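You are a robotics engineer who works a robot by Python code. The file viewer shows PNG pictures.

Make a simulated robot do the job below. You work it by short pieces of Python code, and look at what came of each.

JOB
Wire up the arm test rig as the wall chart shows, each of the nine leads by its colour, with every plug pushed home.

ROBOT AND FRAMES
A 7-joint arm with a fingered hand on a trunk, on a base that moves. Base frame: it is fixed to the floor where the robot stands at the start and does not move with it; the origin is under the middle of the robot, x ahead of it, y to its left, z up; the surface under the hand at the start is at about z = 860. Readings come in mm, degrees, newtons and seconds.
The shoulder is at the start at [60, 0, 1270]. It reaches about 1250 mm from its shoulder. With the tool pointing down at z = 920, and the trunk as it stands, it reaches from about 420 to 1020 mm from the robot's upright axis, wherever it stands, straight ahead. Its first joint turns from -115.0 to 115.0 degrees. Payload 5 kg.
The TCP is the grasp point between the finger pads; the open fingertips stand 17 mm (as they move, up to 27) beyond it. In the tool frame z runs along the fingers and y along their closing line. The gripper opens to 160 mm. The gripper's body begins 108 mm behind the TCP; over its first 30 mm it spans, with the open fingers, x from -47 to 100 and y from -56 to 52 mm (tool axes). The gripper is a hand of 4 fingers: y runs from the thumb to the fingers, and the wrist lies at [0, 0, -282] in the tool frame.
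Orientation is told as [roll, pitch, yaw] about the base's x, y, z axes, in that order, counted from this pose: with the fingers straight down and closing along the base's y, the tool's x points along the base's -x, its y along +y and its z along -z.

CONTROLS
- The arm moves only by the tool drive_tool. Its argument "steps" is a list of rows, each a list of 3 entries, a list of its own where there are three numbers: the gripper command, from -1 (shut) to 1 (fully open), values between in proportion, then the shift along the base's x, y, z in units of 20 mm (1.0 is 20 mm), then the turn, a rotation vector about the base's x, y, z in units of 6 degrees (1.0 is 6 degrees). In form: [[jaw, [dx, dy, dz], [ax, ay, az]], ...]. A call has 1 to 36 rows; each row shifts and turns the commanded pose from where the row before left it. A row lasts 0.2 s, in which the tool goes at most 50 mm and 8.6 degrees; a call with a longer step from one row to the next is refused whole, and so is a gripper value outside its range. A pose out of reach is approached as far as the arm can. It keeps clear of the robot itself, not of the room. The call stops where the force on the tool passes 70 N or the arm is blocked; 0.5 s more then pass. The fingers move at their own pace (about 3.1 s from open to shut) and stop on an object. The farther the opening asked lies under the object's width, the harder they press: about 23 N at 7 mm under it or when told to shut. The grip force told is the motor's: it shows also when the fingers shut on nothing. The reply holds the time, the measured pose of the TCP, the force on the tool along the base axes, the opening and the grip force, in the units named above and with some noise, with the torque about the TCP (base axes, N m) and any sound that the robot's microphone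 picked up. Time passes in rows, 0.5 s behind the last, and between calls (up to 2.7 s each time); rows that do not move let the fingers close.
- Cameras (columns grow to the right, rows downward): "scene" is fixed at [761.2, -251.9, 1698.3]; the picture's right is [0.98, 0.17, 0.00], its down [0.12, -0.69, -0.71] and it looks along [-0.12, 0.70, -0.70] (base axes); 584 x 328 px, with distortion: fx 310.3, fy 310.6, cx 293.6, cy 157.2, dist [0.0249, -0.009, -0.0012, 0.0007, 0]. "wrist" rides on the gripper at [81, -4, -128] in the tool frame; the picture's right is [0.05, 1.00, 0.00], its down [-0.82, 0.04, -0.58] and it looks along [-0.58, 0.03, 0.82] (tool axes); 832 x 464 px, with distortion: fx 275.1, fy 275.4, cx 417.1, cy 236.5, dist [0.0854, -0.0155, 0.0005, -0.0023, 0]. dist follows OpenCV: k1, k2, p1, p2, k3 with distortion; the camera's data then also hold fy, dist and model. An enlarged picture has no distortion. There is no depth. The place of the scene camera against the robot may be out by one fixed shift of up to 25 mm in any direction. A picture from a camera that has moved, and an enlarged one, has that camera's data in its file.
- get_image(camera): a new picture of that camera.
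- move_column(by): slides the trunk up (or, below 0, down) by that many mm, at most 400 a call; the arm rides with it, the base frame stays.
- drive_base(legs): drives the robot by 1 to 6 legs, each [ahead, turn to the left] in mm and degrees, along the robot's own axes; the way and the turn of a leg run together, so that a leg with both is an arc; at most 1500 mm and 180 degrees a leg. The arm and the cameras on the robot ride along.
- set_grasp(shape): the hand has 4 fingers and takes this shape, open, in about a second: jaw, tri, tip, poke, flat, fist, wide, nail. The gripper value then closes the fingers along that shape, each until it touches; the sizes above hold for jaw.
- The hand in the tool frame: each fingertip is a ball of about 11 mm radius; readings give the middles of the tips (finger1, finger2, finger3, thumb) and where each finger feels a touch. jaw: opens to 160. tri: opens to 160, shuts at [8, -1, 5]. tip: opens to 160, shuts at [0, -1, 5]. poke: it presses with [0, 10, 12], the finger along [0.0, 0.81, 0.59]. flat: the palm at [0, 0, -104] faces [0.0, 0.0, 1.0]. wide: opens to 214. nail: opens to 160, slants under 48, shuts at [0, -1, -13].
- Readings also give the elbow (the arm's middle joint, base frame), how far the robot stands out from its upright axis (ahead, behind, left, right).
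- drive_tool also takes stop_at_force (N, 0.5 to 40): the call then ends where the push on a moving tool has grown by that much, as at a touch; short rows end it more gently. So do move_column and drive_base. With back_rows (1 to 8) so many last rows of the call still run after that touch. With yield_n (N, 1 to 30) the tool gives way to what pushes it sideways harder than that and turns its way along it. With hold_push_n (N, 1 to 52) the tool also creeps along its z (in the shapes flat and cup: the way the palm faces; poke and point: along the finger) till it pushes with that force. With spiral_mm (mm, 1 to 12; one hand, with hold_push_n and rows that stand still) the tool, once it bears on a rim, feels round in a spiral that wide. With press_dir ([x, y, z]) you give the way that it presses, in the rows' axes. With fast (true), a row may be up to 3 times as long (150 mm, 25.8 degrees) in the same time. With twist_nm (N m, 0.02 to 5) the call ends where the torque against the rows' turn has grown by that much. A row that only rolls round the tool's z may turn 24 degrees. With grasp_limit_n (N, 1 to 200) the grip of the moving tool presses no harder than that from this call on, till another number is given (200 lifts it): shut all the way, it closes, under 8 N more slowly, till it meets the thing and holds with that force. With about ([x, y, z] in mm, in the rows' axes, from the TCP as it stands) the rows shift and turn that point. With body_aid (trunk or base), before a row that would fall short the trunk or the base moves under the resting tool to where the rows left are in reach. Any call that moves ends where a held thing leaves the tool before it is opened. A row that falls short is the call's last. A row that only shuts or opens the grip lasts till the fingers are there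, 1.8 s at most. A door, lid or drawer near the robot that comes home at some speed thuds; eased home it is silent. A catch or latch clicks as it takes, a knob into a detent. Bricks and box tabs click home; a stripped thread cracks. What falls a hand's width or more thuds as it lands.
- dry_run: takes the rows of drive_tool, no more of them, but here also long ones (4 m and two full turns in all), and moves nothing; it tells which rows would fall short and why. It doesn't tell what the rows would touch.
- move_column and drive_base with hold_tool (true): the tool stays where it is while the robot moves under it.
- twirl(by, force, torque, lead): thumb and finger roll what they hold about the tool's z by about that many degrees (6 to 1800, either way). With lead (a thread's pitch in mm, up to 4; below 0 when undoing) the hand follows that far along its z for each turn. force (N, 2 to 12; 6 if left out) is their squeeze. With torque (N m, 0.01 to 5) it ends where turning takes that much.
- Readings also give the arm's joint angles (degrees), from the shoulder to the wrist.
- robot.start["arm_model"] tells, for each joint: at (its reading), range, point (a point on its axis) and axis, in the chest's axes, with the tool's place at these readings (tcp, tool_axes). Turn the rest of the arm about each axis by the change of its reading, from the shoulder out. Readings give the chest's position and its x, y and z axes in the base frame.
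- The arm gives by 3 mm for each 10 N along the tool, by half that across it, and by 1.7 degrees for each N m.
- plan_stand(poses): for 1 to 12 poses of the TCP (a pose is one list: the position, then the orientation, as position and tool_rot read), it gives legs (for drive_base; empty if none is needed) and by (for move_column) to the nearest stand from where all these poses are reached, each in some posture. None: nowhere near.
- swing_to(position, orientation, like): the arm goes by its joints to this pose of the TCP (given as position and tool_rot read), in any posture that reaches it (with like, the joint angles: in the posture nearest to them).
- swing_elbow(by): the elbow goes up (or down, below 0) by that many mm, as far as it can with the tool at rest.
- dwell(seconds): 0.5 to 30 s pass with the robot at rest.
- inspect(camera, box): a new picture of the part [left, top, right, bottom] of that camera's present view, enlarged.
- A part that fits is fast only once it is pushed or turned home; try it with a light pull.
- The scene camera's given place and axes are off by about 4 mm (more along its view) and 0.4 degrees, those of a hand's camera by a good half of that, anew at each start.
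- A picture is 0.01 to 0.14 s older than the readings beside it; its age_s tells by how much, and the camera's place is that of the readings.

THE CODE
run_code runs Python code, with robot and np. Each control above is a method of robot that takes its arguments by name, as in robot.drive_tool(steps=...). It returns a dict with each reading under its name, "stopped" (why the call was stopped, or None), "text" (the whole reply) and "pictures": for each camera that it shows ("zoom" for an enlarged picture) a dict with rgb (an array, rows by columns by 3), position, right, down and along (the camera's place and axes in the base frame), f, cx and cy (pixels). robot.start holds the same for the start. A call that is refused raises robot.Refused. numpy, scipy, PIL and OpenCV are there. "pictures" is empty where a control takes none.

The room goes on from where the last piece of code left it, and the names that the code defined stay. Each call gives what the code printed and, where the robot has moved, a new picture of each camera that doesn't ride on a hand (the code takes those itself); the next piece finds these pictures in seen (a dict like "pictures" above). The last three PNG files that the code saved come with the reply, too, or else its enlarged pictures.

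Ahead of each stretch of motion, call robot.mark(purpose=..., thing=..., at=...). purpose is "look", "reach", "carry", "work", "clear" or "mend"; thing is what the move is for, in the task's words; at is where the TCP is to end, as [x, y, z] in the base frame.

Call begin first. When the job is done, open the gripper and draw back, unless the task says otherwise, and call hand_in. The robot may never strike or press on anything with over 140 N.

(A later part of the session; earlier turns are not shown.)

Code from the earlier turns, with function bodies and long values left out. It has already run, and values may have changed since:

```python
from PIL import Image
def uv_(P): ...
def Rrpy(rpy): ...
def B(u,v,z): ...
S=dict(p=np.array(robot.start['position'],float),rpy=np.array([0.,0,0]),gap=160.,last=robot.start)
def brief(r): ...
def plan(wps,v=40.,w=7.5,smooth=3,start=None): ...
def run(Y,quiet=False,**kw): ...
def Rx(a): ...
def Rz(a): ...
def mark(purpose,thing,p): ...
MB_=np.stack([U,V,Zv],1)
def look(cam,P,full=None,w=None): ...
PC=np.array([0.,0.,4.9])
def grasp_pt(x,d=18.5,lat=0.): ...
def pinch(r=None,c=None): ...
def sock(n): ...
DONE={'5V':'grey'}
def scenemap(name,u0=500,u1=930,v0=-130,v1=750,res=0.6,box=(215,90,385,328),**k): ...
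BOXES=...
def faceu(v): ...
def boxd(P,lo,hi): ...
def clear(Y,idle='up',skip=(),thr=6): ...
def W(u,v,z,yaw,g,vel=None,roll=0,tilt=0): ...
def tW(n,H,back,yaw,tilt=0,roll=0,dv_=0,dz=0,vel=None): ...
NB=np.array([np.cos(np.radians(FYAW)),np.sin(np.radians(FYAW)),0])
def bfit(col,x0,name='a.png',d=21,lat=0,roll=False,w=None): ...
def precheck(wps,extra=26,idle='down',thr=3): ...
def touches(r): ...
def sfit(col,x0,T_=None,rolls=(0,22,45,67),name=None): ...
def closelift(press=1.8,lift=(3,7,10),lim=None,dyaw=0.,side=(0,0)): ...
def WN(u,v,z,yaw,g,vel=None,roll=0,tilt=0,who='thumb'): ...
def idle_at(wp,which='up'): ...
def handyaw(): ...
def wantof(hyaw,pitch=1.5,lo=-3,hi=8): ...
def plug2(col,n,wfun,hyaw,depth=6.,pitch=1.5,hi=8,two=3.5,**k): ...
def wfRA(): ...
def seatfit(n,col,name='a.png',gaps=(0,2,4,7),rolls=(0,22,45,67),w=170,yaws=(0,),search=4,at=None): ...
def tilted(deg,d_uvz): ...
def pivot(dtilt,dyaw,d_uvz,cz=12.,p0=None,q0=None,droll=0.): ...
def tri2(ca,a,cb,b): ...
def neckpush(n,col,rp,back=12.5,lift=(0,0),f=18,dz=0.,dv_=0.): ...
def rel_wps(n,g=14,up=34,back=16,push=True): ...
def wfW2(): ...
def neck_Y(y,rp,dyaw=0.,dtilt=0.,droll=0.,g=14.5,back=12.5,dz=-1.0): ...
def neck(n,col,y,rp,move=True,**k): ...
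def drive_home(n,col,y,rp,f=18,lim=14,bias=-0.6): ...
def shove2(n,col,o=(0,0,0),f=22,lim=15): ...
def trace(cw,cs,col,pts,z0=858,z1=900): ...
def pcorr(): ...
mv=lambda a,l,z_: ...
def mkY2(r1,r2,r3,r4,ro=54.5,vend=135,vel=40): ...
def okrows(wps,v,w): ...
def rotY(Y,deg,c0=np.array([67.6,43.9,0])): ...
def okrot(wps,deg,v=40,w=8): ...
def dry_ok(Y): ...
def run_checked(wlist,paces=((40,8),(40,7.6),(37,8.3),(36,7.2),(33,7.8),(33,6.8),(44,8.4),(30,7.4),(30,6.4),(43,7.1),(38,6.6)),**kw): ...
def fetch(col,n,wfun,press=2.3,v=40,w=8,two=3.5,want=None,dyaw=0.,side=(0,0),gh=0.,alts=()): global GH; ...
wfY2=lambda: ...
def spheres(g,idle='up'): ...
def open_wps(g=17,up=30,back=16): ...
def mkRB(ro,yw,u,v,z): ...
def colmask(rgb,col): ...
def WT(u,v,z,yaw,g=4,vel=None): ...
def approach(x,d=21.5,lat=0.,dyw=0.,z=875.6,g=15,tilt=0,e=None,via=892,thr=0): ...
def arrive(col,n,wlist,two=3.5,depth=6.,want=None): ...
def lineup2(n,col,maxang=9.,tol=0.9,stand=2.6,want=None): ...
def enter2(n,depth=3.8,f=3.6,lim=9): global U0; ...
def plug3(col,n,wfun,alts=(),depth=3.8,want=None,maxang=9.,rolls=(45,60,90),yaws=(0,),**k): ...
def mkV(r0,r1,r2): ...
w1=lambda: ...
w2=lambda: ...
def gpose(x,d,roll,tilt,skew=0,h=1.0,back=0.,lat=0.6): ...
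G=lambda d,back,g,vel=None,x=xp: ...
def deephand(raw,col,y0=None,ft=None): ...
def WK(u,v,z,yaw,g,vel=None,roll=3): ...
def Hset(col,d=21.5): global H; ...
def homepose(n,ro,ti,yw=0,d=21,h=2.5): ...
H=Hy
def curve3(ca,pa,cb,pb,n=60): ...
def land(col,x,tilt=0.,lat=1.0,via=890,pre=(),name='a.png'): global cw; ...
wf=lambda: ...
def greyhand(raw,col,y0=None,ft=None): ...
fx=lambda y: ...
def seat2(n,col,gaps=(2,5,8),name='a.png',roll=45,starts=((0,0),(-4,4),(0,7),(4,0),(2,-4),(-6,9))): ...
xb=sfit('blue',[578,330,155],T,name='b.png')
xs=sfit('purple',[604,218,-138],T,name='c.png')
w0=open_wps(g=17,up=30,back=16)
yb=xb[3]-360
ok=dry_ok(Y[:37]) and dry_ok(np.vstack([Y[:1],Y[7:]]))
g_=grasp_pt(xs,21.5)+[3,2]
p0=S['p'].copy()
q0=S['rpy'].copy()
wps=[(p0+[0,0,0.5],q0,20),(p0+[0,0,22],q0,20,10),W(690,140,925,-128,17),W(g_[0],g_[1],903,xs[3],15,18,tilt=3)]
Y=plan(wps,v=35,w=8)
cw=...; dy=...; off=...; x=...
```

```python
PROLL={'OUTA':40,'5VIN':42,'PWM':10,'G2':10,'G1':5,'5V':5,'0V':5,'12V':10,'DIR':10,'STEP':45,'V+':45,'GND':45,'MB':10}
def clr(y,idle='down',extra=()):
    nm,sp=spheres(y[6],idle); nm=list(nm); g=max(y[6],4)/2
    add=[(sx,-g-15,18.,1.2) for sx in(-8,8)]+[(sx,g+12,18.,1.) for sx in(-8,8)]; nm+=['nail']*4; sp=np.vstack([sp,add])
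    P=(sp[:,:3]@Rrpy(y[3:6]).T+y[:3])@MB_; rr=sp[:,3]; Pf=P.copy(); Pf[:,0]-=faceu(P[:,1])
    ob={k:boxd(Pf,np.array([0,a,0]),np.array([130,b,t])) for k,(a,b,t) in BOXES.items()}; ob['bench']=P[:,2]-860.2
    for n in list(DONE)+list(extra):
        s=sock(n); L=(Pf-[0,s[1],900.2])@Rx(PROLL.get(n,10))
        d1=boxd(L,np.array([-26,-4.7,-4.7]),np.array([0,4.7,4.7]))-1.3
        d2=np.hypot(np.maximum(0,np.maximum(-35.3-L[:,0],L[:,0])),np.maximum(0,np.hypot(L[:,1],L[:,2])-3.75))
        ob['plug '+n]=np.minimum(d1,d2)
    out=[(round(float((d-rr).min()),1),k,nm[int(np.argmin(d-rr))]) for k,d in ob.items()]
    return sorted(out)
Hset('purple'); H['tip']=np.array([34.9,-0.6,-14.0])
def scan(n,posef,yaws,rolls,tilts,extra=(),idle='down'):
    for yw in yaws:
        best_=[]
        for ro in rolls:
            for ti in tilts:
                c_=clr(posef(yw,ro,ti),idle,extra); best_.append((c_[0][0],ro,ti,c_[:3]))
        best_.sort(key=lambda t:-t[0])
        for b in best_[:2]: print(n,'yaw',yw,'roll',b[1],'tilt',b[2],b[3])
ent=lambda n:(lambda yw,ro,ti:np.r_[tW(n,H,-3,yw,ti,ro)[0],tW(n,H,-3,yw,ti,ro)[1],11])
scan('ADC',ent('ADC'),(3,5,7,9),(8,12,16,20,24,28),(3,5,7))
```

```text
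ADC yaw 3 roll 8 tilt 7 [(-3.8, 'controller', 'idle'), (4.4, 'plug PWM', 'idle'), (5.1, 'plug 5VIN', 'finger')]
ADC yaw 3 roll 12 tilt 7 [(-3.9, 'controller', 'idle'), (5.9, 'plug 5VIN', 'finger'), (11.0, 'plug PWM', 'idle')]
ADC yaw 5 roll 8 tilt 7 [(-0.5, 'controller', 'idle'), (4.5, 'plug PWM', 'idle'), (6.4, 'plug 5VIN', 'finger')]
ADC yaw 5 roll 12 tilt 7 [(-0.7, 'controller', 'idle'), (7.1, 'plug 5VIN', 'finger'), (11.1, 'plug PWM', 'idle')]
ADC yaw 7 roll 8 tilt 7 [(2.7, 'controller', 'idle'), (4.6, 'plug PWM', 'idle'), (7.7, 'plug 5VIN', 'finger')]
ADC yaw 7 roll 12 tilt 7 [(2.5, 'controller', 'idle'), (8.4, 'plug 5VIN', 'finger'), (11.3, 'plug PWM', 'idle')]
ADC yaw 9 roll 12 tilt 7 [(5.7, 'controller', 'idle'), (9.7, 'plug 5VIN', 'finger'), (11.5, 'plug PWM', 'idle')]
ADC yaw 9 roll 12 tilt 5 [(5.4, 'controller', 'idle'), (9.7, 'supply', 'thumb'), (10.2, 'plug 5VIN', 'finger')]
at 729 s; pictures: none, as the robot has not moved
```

```python
H['tip']=np.array([34.9,-0.6,-12.8])
for yw,ro,ti in ((7.5,12,0),(7.5,12,2),(7.5,14,2),(8,12,2)): print(yw,ro,ti,clr(ent('ADC')(yw,ro,ti))[:3])
def land(col,x,tilt=0.,lat=1.0,via=890,pre=(),name='a.png',skew=0.):
    """down round a flat plug, one look on the way, nails onto the bench"""
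    global cw
    wps=list(pre)+approach(x,d=21.5,lat=lat,dyw=skew,z=877.5,tilt=tilt,via=via); mark('reach',f'{col} plug',wps[-1][0]+[0,0,-3])
    r=run(plan(wps,smooth=1),quiet=True,grasp_limit_n=9)
    x,off,dy,cw=bfit(col,x,None,d=21.5,lat=lat,w=200); z=pinch(c=cw)[2]; dy+=skew
    if np.hypot(*off)>5 or abs(dy)>8: print('OFF, NOT LANDED'); bfit(col,x,name,d=21.5,lat=lat,w=200); return x
    q=S['rpy']+[0,0,dy*(abs(dy)>1.5)]
    r=run(plan([(S['p']+B(off[0]*0.9,off[1]*0.9,-1.2),q,15,2.2),(S['p']+B(off[0]*0.9,off[1]*0.9,871-z),q,15,2.5)],smooth=1),stop_at_force=2.5)
    x,off,dy,cw=bfit(col,x,name,d=21.5,lat=lat,w=200); return x
x=land('purple',x,tilt=0.5,skew=3.0)
H['tip']=Rz(-3)@np.array([34.9,0,0])+[0,-0.6,-12.8]
wf=lambda:[W(640,250,920,-115,0,22),W(730,350,950,-55,0,roll=4),tW('ADC',H,60,0,2,10,dv_=-14,dz=42),tW('ADC',H,22,7.5,2,12,dz=10,vel=18),tW('ADC',H,7,7.5,2,12,vel=8)]
print(precheck(wf(),extra=10,thr=1))
```

```text
7.5 12 0 [(0.9, 'controller', 'idle'), (6.5, 'supply', 'thumb'), (10.0, 'plug 5VIN', 'finger')]
7.5 12 2 [(2.2, 'controller', 'idle'), (8.5, 'supply', 'thumb'), (9.4, 'plug 5VIN', 'finger')]
7.5 14 2 [(2.0, 'controller', 'idle'), (8.3, 'supply', 'thumb'), (9.9, 'plug 5VIN', 'finger')]
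8 12 2 [(2.9, 'controller', 'idle'), (7.9, 'supply', 'thumb'), (9.7, 'plug 5VIN', 'finger')]
bench fit purple [ 6.123e+02  2.209e+02  8.658e+02 -1.302e+02  1.000e-01  7.000e-01] good 0.41 off [-0.6 -1.8] = ahead/left [1.8 0.6] dyaw -2.6 pinch [627.6 238.4 878.8]
stopped: stopped in row 4: the force on the tool changed by as much as was asked; the commanded pose now lies on the row's line, as far along as the tool got | uvz [625.5 233.6 879. ] | time=731.5 position=[541.7, 390.4, 879.0] tool_rot=[-0.1, -0.5, -112.3] contact_force=[-1.0, -0.1, 0.8] wrist_torque=[0.0, 0.04, 0.01] finger_gap=16.3 grip_force=0.0 fingertips=[[29.8, 124.3, -14.4], [0.4, 18.2, 5.5], [-30.4, 124.8, -14.4], [0.1, -19.5, 4.0]] joint angles=[-5.2, 20.5, -11.3, 121.8, 5.9, 38.8, 52.6]
   > touch: [-, -, -, [8.4, -22.7, 18.7]]
   > joints allow a turn about the tool's z of: [110.0, -170.0]
   > stopped in row 4: the force on the tool changed by as much as was asked; the commanded pose now lies on the row's line, as far along as the tool got
   err [0. 0. 0.] rows 4
bench fit purple [ 6.117e+02  2.213e+02  8.661e+02 -1.300e+02  2.000e-01  1.000e+00] good 0.41 off [-0.1  0.8] = ahead/left [-0.6 -0.6] dyaw -2.4 pinch [626.4 236.3 875. ]
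clear: {} of 24
25 rows
True
at 731 s; pictures: scene, a.png
```

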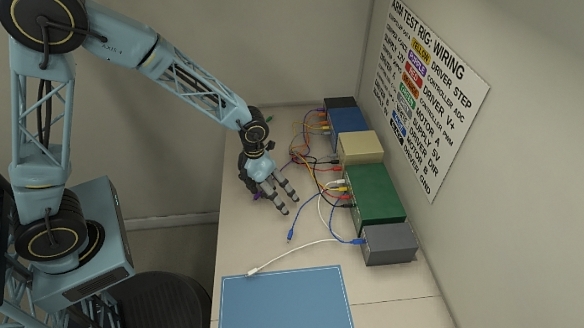

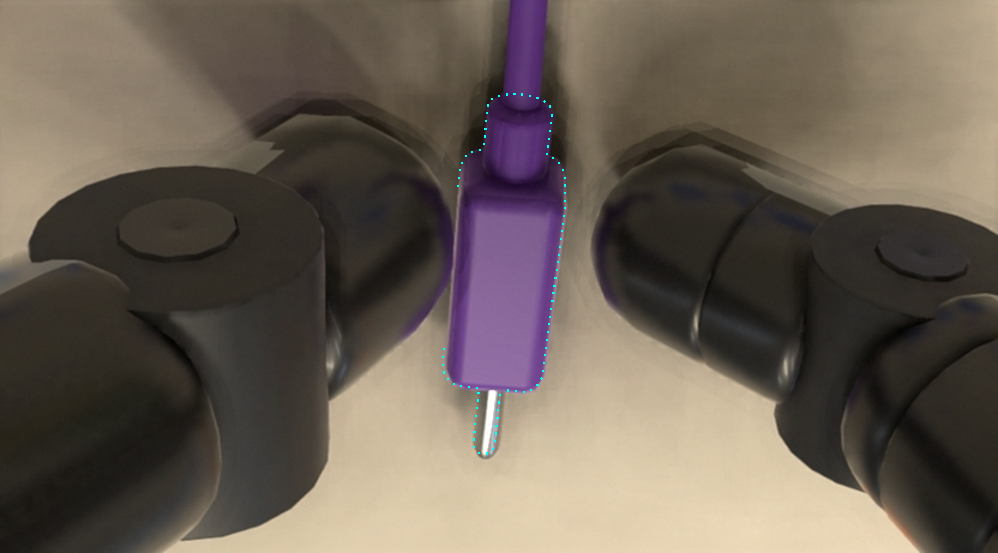

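```python
wf=lambda:[W(640,250,920,-115,0,22),W(730,350,950,-55,0,roll=4),tW('ADC',H,60,0,2,10,dv_=-14,dz=42),tW('ADC',H,22,8,2,12,dz=10,vel=18),tW('ADC',H,7,8,2,12,vel=8)]
y,rp=plug3('purple','ADC',wf,depth=4.2,rolls=(12,35,60),yaws=(0,5),press=3.4,maxang=10)
```

```text
lifted: t 733.5 stopped None gap 10.9 grip 8.8 [[29.5, 96.5, 4.1], [-0.6, 12.4, 5.1], [-30.3, 93.7, 3.0], [0.0, -16.6, 4.0]] [None, [0.2, 4.2, 6.0], None, [0.4, -7.8, 7.0]]
pace 40 8 24
carried: t 738.7 stopped None gap 9.7 grip 9.2 force [ 0.2 -0.1  0.1] [None, [-0.9, 4.8, 5.6], None, [-0.9, -6.8, 7.3]] [[30.2, 95.5, 3.2], [0.0, 12.7, 5.6], [-29.9, 93.9, 5.4], [0.3, -17.1, 3.0]]
in hand: d 21.1 lat -0.34 yaw -0.2 pitch -5.1 z -13.2 roll 3.8 good [0.37, 0.37, 0.37, 0.37, 0.37] tip [ 33.9  -0.5 -16.2]
ring [913.  454.6 899.1] R 7.80 score 73 | by ring [ 6.43 -2.97  3.37] by plane [ 8.09 -2.31  1.58] | axis yaw 8.6 pitch -2.8 | 0.57s
in hand: d 21.1 lat -0.29 yaw -0.1 pitch -5.4 z -13.2 roll 4.2 good [0.37] tip [ 33.8  -0.3 -16.4]
ring [913.  454.2 901.4] R 7.70 score 60 | by ring [ 2.07 -0.86  2.13] by plane [ 2.2  -0.8   1.99] | axis yaw 8.7 pitch -3.1 | 0.10s
in hand: d 21.0 lat -0.26 yaw -0.1 pitch -5.2 z -13.2 roll 4.0 good [0.37] tip [ 33.7  -0.3 -16.3]
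ring [913.  453.4 900.3] R 7.76 score 61 | by ring [2.13 0.54 0.73] by plane [ 3.21  1.03 -0.5 ] | axis yaw 8.5 pitch -2.8 | 0.14s
enter: t 743.0 stopped stopped in row 5: the force on the tool changed by as much a depth 2.3 force [-2.  -0.9 -0.4] torque [-0.02, 0.01, 0.01] gap 9.6
stopped: stopped in row 5: the force on the tool changed by as much as was asked; the commanded pose now lies on the row's line, as far along as the tool got | uvz [881.6 447.6 915.3] | time=743.0 position=[732.2, 664.4, 915.3] tool_rot=[12.4, -2.1, 23.6] contact_force=[-1.7, -1.4, -0.4] wrist_torque=[-0.02, 0.01, 0.01] finger_gap=9.6 grip_force=8.6 fingertips=[[30.2, 95.5, 3.2], [0.0, 12.7, 5.6], [-29.9, 93.9, 5.4], [0.0, -15.8, 3.3]] joint angles=[13.6, 47.8, 22.8, 70.7, -6.6, 58.0, -68.8]
   > touch: [-, [0.3, 4.3, 5.5], -, [0.2, -6.3, 6.9]]
   > joints allow a turn about the tool's z of: [270.0, -110.0]
   > stopped in row 5: the force on the tool changed by as much as was asked; the commanded pose now lies on the row's line, as far along as the tool got
seat ADC ring [913.  453.5 902.5] 47 | gap 9.5 yaw 7.3 pitch -0.1 roll 16 good 0.35 | rear - pinch [-6.4  1.1 -9.5]
at 743 s; pictures: scene, b.png, a.png
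```

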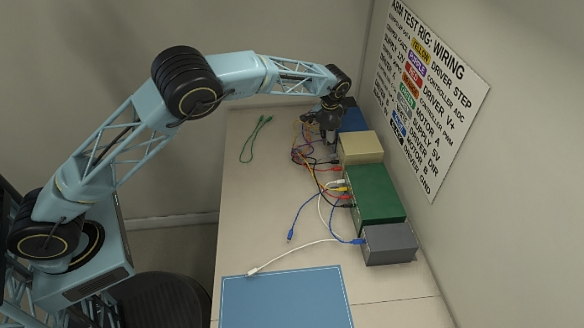

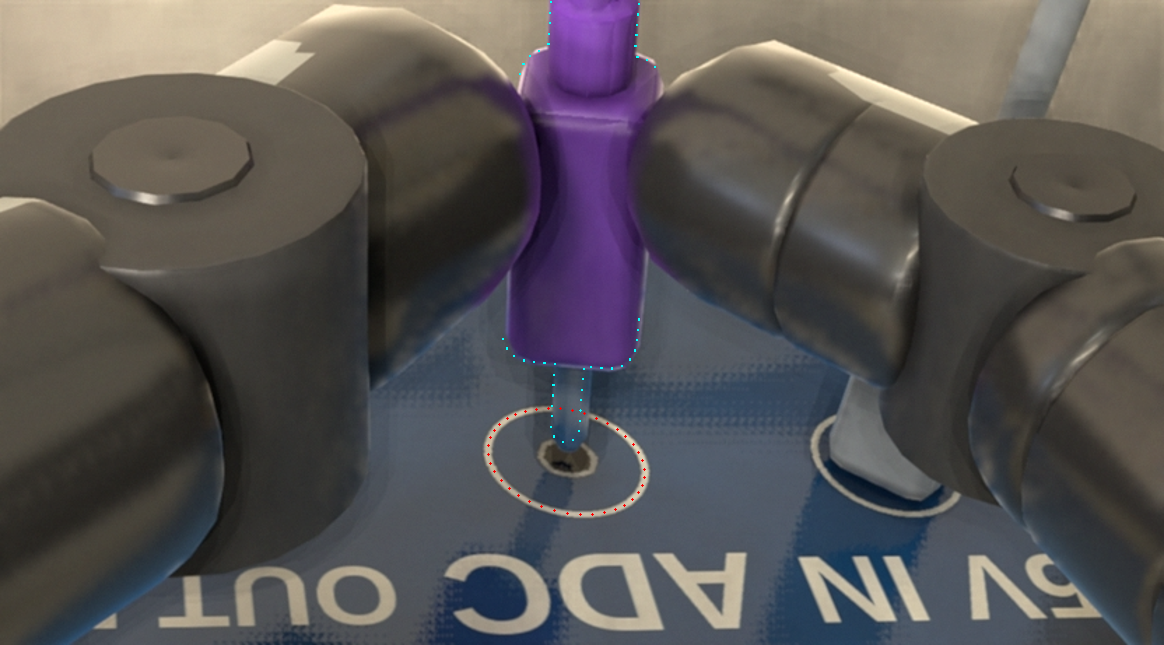

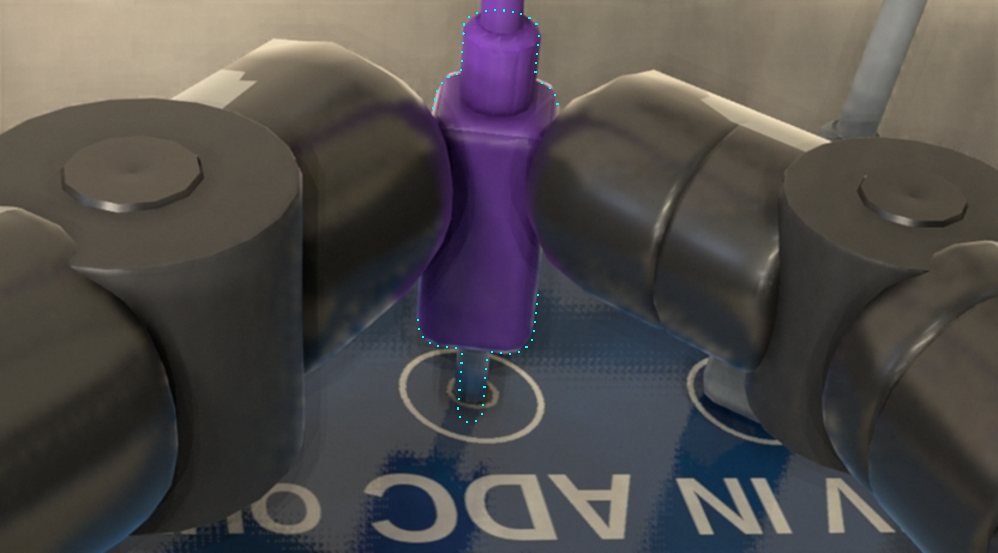

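```python
for kw in (dict(dyaw=-2,droll=3,dtilt=1),dict(dyaw=-2,droll=6,dtilt=2),dict(dyaw=-1,droll=8,dtilt=3)):
    Y=neck_Y(y,rp,**kw); yh=np.r_[Y[-1,:3]+B(*(NB*(y[0]+4)))+B(0,y[3]*0.6,0),Y[-1,3:6],6]
    print(kw,'\n  behind',clr(Y[-3],'down')[:3],'\n  home',clr(yh)[:3],uv_(yh[:3]+Rrpy(yh[3:6])@PC).round(1))
```

```text
{'dyaw': -2, 'droll': 3, 'dtilt': 1} 
  behind [(10.7, 'plug PWM', 'idle'), (14.6, 'plug 5VIN', 'finger'), (15.8, 'plug OUTA', 'idle')] 
  home [(5.4, 'controller', 'idle'), (7.5, 'plug 5VIN', 'finger'), (9.2, 'plug PWM', 'idle')] [876.2 453.6 900. ]
{'dyaw': -2, 'droll': 6, 'dtilt': 2} 
  behind [(14.0, 'plug 5V', 'thumb'), (14.6, 'plug 5VIN', 'nail'), (16.2, 'plug PWM', 'idle')] 
  home [(5.4, 'controller', 'idle'), (7.8, 'plug 5VIN', 'finger'), (13.4, 'supply', 'thenar')] [876.2 453.6 900. ]
{'dyaw': -1, 'droll': 8, 'dtilt': 3} 
  behind [(11.3, 'plug 5V', 'thumb'), (14.2, 'plug 5VIN', 'nail'), (17.9, 'bench', 'nail')] 
  home [(7.1, 'controller', 'idle'), (8.1, 'plug 5VIN', 'finger'), (11.4, 'plug 5V', 'thumb')] [876.2 453.6 900. ]
at 743 s; pictures: none, as the robot has not moved
```

```python
y,rp=neck('ADC','purple',y,rp,dyaw=-2.5,droll=3,dtilt=1)
```

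```text
clear: {'controller': (3.0, 'idle', 0)} of 9
behind 746.3 None [None, None, None, None] [-0.3 -0.4  0.2]
seat ADC ring [913.  454.8 899.3] 60 | gap 12.2 yaw 5.8 pitch 0.5 roll 44 good 0.42 | rear - pinch [11.1  2.3 -2.7]
at 746 s; pictures: scene, a.png
```

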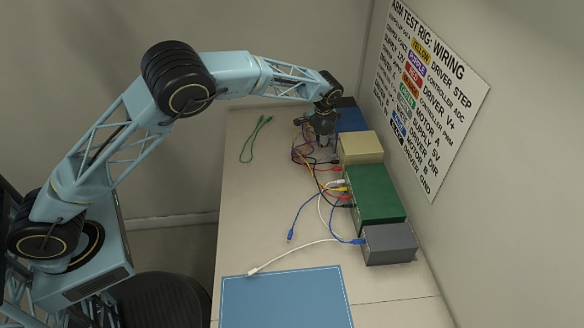

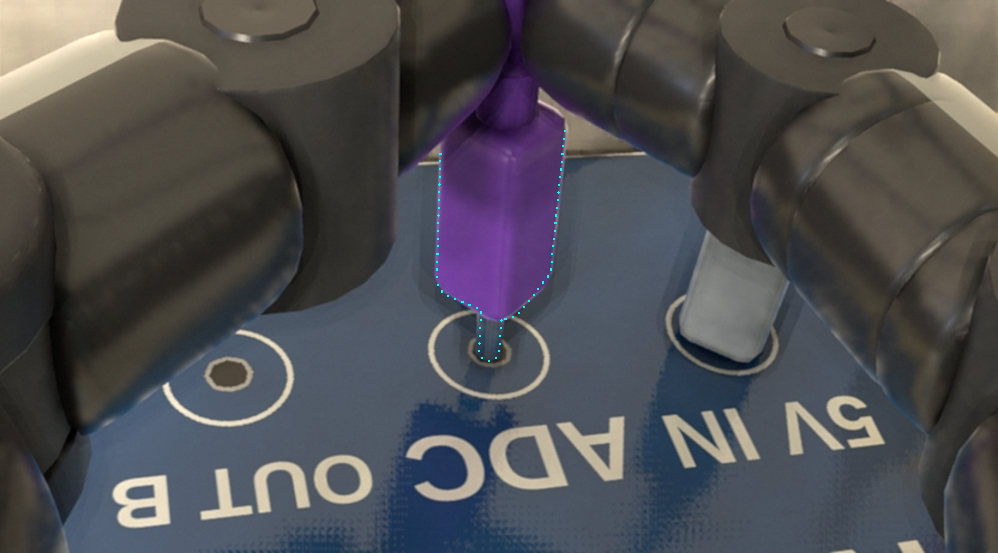

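```python
print(S['last']['fingertips'],S['last']['finger_gap'])
y2,rp2=seat2('ADC','purple',gaps=(9.5,12),roll=44,starts=((6,0),(6,5),(6,9),(4,-3)))
```

```text
[[30.2, 115.3, -7.1], [-0.1, 11.3, 8.4], [-30.1, 119.7, -10.5], [-0.5, -12.7, 5.6]] 0.1
[([11.4, -0.1, -0.0, 5.7, 2.4, 52.7], 0.43), ([11.0, -0.4, -0.2, 3.9, 3.6, 46.0], 0.42), ([11.0, 0.1, -0.0, 5.5, 4.0, 52.7], 0.42), ([11.2, -0.1, -0.0, 5.1, 3.3, 51.1], 0.42)]
ring [913.  454.8 899.3] pinch [862.6 448.2 901.6] rear-pinch [11.9  2.5 -3.9]
at 746 s; pictures: a.png
```

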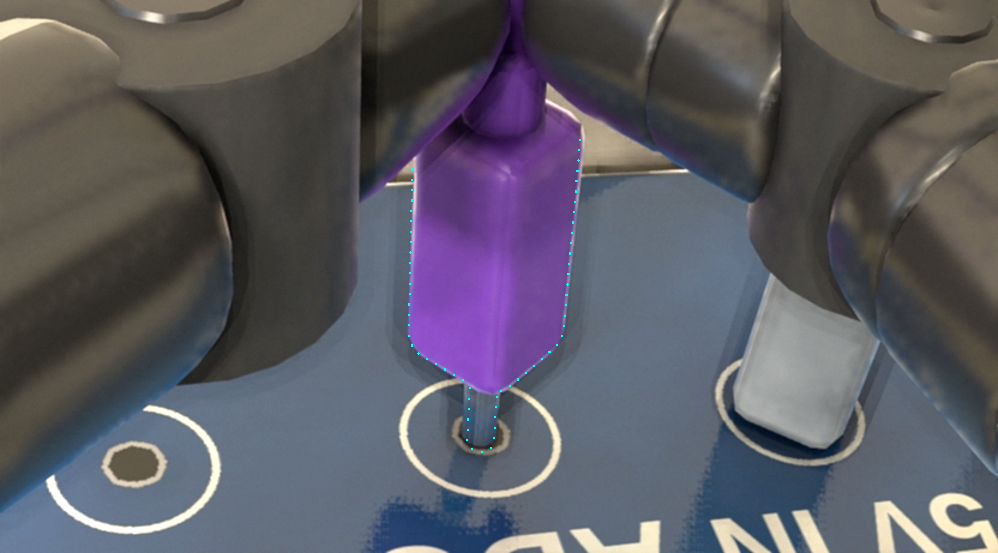

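```python
y,rp=drive_home('ADC','purple',y2,rp2+[0,0,2.0])
```

```text
line up 5.7 -0.2 ahead 9.0
in line 747.8 None [-8.8 -1.7  0. ]
seat ADC ring [913.  453.4 900. ] 47 | gap 7.3 yaw -0.3 pitch 0.4 roll 54 good 0.44 | rear - pinch [8.9 0.5 0.5]
press 749.5 None [-13.5  -2.7   1.7] [None, None, None, [-9.8, -9.3, 5.1]] SNAP
seat ADC ring [913.  452.9 898.9] 24 | gap 0.9 yaw 0.1 pitch 0.1 roll 53 good 0.47 | rear - pinch [ 9.6  0.9 -0.9]
at 749 s; pictures: scene, b.png, a.png
```

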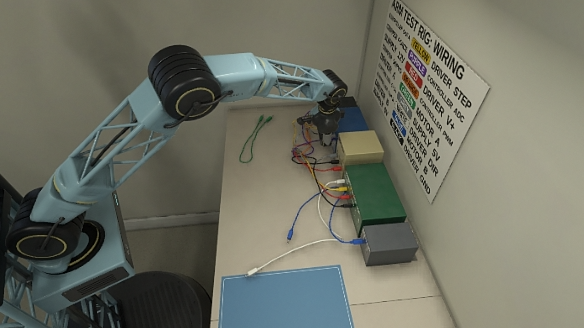

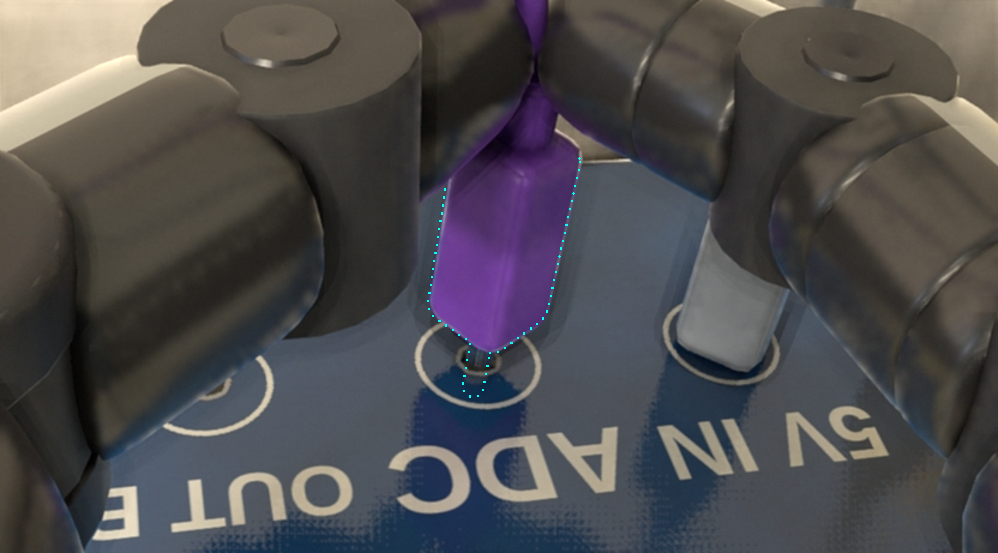

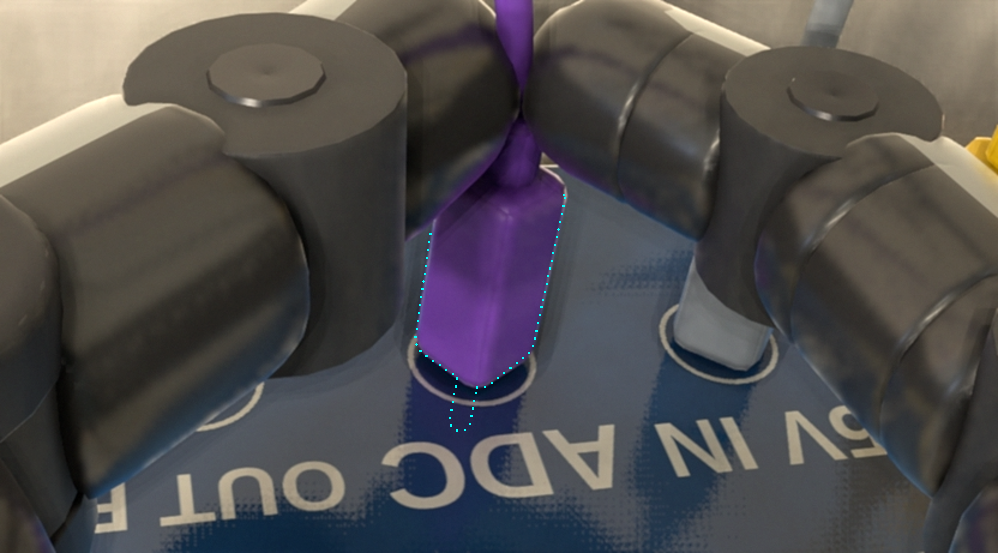

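```python
T=scenemap('a.png',u0=520,u1=930,v0=-130,v1=680,res=0.65)
xs=sfit('white',[592,-42,-163],T,name='c.png')
cs=look('scene',[600,-38,866],w=26); Image.fromarray(np.clip(cs['rgb']*1.0,0,255).astype(np.uint8)).resize((1168,654),Image.BICUBIC).save('b.png')
```

```text
scene fit white [ 590.7  -42.6  867.1 -156.1    0.    -9.3] [(0.33, -3), (0.31, 27), (0.33, 43), (0.34, -9)]
at 749 s; pictures: a.png, c.png, b.png
```

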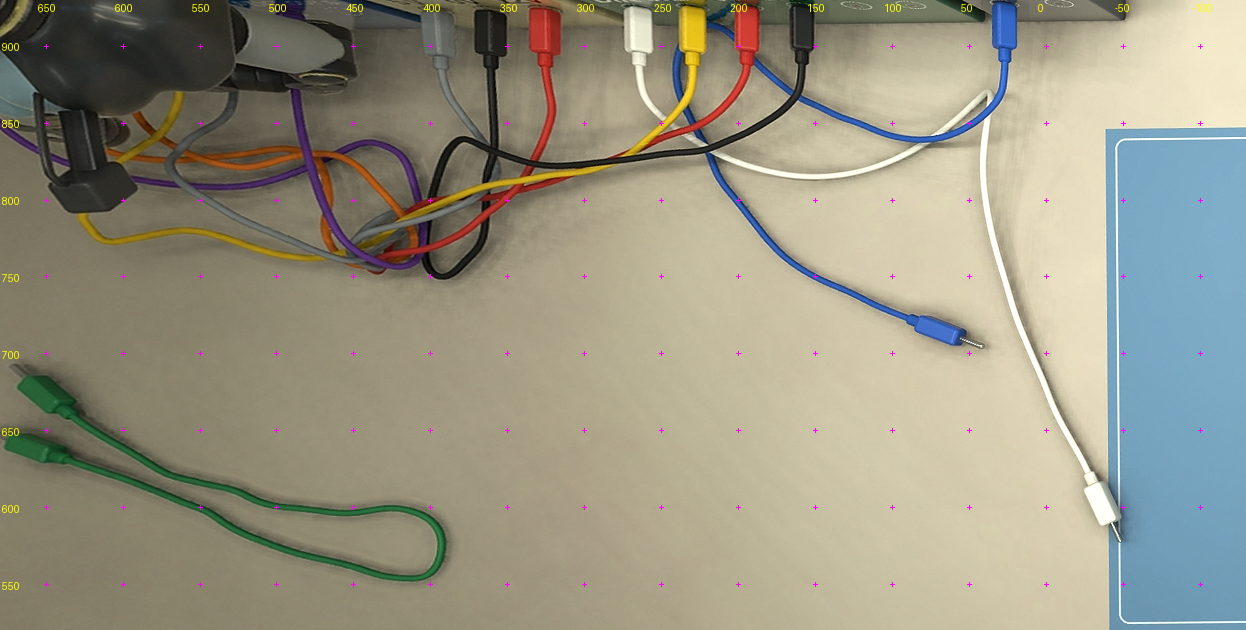

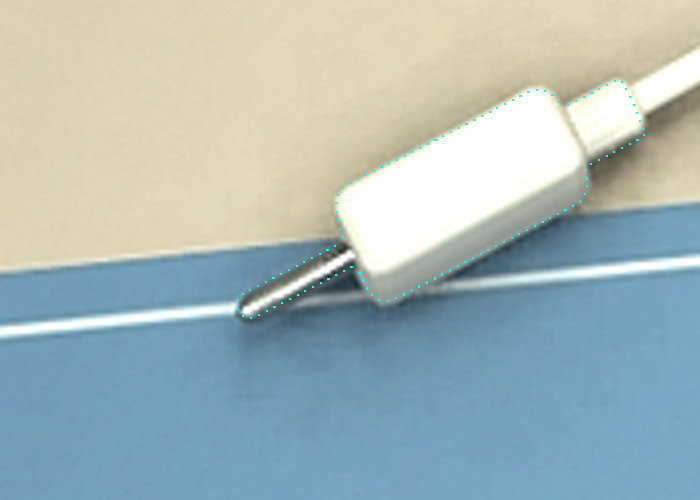

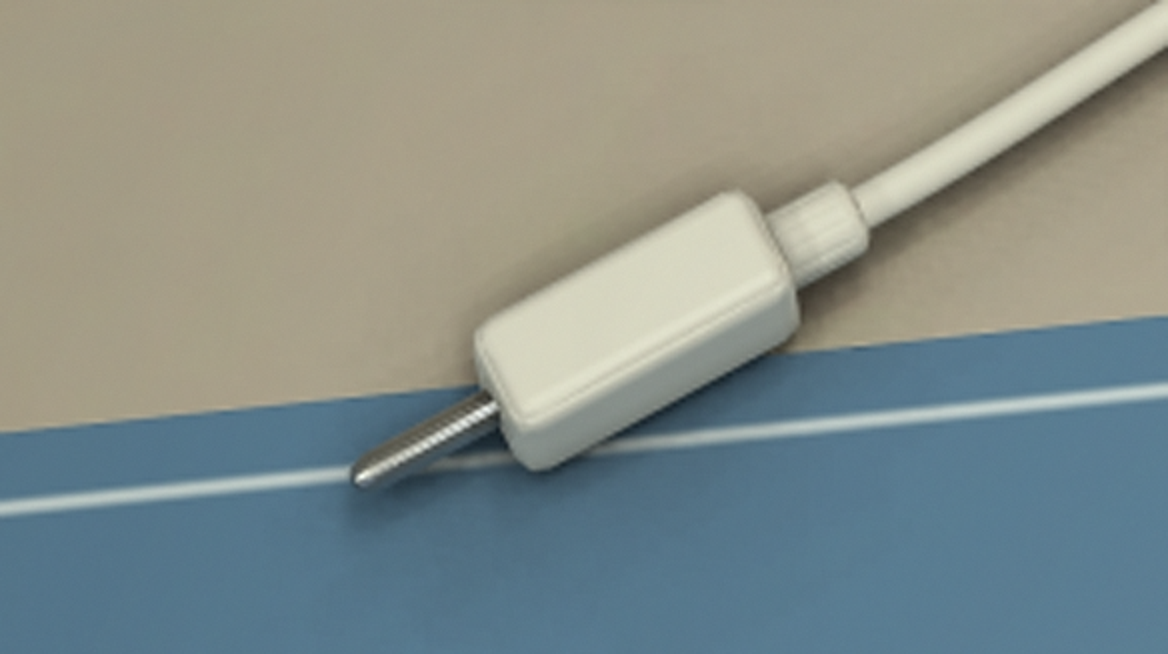

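```python
import inspect as _ins
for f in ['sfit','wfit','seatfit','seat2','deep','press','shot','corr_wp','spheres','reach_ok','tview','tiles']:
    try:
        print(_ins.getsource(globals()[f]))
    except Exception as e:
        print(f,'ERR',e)
print(S['p'],S['rpy'],S['gap']); brief(S['last'])
```

```text
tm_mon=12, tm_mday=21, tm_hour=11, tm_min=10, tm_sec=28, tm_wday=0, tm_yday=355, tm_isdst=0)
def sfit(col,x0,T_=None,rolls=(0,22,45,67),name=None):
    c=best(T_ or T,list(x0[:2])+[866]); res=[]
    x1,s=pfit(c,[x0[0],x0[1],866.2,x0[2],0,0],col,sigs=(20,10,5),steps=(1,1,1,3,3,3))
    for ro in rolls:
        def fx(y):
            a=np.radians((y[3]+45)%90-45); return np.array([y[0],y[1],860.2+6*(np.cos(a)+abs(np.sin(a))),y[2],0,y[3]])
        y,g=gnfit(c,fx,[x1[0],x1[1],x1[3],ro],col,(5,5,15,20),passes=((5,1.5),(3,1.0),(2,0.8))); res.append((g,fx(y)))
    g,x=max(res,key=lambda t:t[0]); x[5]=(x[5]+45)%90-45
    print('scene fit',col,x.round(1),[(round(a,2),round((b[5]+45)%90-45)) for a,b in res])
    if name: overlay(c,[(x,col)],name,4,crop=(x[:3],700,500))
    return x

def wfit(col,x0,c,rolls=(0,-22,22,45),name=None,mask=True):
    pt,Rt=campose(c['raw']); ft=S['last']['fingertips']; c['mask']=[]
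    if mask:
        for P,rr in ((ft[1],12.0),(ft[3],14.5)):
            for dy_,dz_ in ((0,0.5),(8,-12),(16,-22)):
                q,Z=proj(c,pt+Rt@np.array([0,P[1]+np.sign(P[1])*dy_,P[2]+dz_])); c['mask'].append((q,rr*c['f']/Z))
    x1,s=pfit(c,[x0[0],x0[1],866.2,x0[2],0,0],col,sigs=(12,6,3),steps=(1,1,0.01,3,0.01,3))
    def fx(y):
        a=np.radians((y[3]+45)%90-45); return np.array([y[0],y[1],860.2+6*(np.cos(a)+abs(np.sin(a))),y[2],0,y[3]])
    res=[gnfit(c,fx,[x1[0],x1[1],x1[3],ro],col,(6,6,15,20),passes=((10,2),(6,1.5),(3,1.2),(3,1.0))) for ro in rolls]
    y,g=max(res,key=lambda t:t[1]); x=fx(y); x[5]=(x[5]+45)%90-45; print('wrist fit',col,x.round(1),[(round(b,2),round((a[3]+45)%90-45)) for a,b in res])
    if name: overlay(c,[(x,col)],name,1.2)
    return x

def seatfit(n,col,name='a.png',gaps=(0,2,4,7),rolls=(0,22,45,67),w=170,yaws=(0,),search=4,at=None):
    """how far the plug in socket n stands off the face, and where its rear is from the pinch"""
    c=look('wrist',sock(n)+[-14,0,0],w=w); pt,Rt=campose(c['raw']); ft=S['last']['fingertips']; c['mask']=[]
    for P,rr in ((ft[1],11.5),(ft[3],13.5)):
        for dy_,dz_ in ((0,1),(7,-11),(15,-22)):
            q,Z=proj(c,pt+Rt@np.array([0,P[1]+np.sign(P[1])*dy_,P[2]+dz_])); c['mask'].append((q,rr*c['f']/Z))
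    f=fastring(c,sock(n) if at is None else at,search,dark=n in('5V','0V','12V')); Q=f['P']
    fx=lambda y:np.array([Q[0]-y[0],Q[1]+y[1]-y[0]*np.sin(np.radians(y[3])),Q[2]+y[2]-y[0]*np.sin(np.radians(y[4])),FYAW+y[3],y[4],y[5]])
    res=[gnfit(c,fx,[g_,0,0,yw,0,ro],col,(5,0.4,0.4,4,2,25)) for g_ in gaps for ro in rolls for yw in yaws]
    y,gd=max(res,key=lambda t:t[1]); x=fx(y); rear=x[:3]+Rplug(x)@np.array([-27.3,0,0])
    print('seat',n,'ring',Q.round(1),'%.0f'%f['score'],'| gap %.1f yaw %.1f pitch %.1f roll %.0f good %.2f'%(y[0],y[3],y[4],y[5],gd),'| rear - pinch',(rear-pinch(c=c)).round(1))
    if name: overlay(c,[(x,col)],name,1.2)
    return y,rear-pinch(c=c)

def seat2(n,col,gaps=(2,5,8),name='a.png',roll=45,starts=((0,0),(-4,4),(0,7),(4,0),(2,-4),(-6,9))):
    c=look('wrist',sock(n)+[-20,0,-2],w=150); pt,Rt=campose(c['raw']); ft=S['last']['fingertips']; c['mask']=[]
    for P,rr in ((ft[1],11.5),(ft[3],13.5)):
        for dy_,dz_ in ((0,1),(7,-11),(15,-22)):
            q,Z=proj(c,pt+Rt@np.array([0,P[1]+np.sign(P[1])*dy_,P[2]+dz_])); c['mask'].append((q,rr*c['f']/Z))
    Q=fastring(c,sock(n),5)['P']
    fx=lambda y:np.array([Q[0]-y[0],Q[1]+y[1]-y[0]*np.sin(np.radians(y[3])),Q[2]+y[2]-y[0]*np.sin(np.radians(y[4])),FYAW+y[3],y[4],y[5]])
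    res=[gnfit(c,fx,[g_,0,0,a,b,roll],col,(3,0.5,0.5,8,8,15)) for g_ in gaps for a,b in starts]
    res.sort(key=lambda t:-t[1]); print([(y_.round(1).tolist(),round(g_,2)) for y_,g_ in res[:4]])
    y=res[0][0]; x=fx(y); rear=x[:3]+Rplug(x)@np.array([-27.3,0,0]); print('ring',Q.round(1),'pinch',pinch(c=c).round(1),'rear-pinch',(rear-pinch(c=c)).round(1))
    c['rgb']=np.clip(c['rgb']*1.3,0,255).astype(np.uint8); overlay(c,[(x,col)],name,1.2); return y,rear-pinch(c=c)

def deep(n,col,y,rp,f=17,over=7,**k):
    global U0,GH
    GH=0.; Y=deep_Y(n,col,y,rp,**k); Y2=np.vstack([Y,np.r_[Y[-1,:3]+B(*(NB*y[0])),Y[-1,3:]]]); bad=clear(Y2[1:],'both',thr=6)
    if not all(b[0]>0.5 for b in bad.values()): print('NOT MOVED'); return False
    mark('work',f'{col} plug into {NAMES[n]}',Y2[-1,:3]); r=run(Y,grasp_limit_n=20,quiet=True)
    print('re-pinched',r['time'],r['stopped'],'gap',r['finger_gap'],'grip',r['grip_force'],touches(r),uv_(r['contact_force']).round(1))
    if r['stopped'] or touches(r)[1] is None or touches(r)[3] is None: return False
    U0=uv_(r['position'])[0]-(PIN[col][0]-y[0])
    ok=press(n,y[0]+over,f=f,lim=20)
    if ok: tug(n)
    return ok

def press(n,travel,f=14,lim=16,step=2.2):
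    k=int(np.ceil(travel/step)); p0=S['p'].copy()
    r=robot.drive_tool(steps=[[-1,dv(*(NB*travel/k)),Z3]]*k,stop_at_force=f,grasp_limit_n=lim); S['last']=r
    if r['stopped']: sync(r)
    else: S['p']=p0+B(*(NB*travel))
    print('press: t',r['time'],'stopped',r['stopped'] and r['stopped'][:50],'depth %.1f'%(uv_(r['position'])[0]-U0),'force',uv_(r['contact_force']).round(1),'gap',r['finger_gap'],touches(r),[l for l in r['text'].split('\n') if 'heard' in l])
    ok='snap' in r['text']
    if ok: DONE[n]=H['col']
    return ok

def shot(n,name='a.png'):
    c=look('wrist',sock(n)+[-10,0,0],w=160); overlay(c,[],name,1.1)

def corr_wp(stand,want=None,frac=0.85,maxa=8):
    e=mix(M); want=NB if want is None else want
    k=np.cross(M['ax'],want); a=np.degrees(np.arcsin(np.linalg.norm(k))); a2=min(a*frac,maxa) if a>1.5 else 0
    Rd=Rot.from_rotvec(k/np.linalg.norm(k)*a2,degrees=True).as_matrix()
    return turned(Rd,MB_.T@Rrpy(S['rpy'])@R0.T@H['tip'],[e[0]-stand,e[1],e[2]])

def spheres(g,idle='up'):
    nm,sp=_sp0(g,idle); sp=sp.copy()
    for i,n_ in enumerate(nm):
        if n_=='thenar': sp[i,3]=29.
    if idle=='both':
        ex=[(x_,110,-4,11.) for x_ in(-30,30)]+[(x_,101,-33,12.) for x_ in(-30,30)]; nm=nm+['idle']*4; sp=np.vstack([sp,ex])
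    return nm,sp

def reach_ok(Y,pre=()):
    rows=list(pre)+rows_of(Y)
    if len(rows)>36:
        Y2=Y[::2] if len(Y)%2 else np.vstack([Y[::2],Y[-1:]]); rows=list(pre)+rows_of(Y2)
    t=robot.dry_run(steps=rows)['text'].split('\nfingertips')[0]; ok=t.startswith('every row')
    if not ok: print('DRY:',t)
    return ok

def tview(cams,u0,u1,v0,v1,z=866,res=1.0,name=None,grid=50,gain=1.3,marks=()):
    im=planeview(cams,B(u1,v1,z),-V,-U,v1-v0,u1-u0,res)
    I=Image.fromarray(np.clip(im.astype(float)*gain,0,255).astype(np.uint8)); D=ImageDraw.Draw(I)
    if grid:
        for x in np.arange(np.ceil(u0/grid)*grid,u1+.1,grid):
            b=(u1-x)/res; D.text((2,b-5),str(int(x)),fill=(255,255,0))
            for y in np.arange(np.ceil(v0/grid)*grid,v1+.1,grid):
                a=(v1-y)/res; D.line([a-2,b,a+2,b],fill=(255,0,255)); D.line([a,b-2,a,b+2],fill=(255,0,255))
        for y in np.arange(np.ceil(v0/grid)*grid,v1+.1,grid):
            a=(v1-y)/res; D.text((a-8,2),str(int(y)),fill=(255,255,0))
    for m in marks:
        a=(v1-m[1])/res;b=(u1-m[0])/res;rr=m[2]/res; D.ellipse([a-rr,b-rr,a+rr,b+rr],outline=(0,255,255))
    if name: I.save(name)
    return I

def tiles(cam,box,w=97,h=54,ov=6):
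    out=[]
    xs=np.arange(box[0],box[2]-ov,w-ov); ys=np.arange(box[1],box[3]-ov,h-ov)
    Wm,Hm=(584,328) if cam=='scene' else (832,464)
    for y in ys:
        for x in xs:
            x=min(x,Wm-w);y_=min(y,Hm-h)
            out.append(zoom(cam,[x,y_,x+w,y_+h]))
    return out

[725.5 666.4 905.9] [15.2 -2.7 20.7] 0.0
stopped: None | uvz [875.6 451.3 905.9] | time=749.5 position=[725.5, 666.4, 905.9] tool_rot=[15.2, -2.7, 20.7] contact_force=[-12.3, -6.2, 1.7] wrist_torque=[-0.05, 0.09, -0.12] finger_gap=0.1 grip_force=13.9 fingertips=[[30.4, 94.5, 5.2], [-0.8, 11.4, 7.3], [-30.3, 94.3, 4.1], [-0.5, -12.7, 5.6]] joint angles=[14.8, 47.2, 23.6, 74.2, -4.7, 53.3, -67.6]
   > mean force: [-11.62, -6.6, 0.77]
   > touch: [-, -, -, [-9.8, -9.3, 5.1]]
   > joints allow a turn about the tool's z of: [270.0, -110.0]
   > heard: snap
at 749 s; pictures: none, as the robot has not moved
```

```python
T=scenemap('m.png')
im=robot.get_image(camera='scene')['pictures']['scene']
Image.fromarray(np.asarray(im['rgb']).astype(np.uint8)).resize((1168,656),Image.BICUBIC).save('s.png')
im=robot.get_image(camera='wrist')['pictures']['wrist']
Image.fromarray(np.asarray(im['rgb']).astype(np.uint8)).save('w.png')
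```

```text
at 749 s; pictures: m.png, s.png, w.png
```

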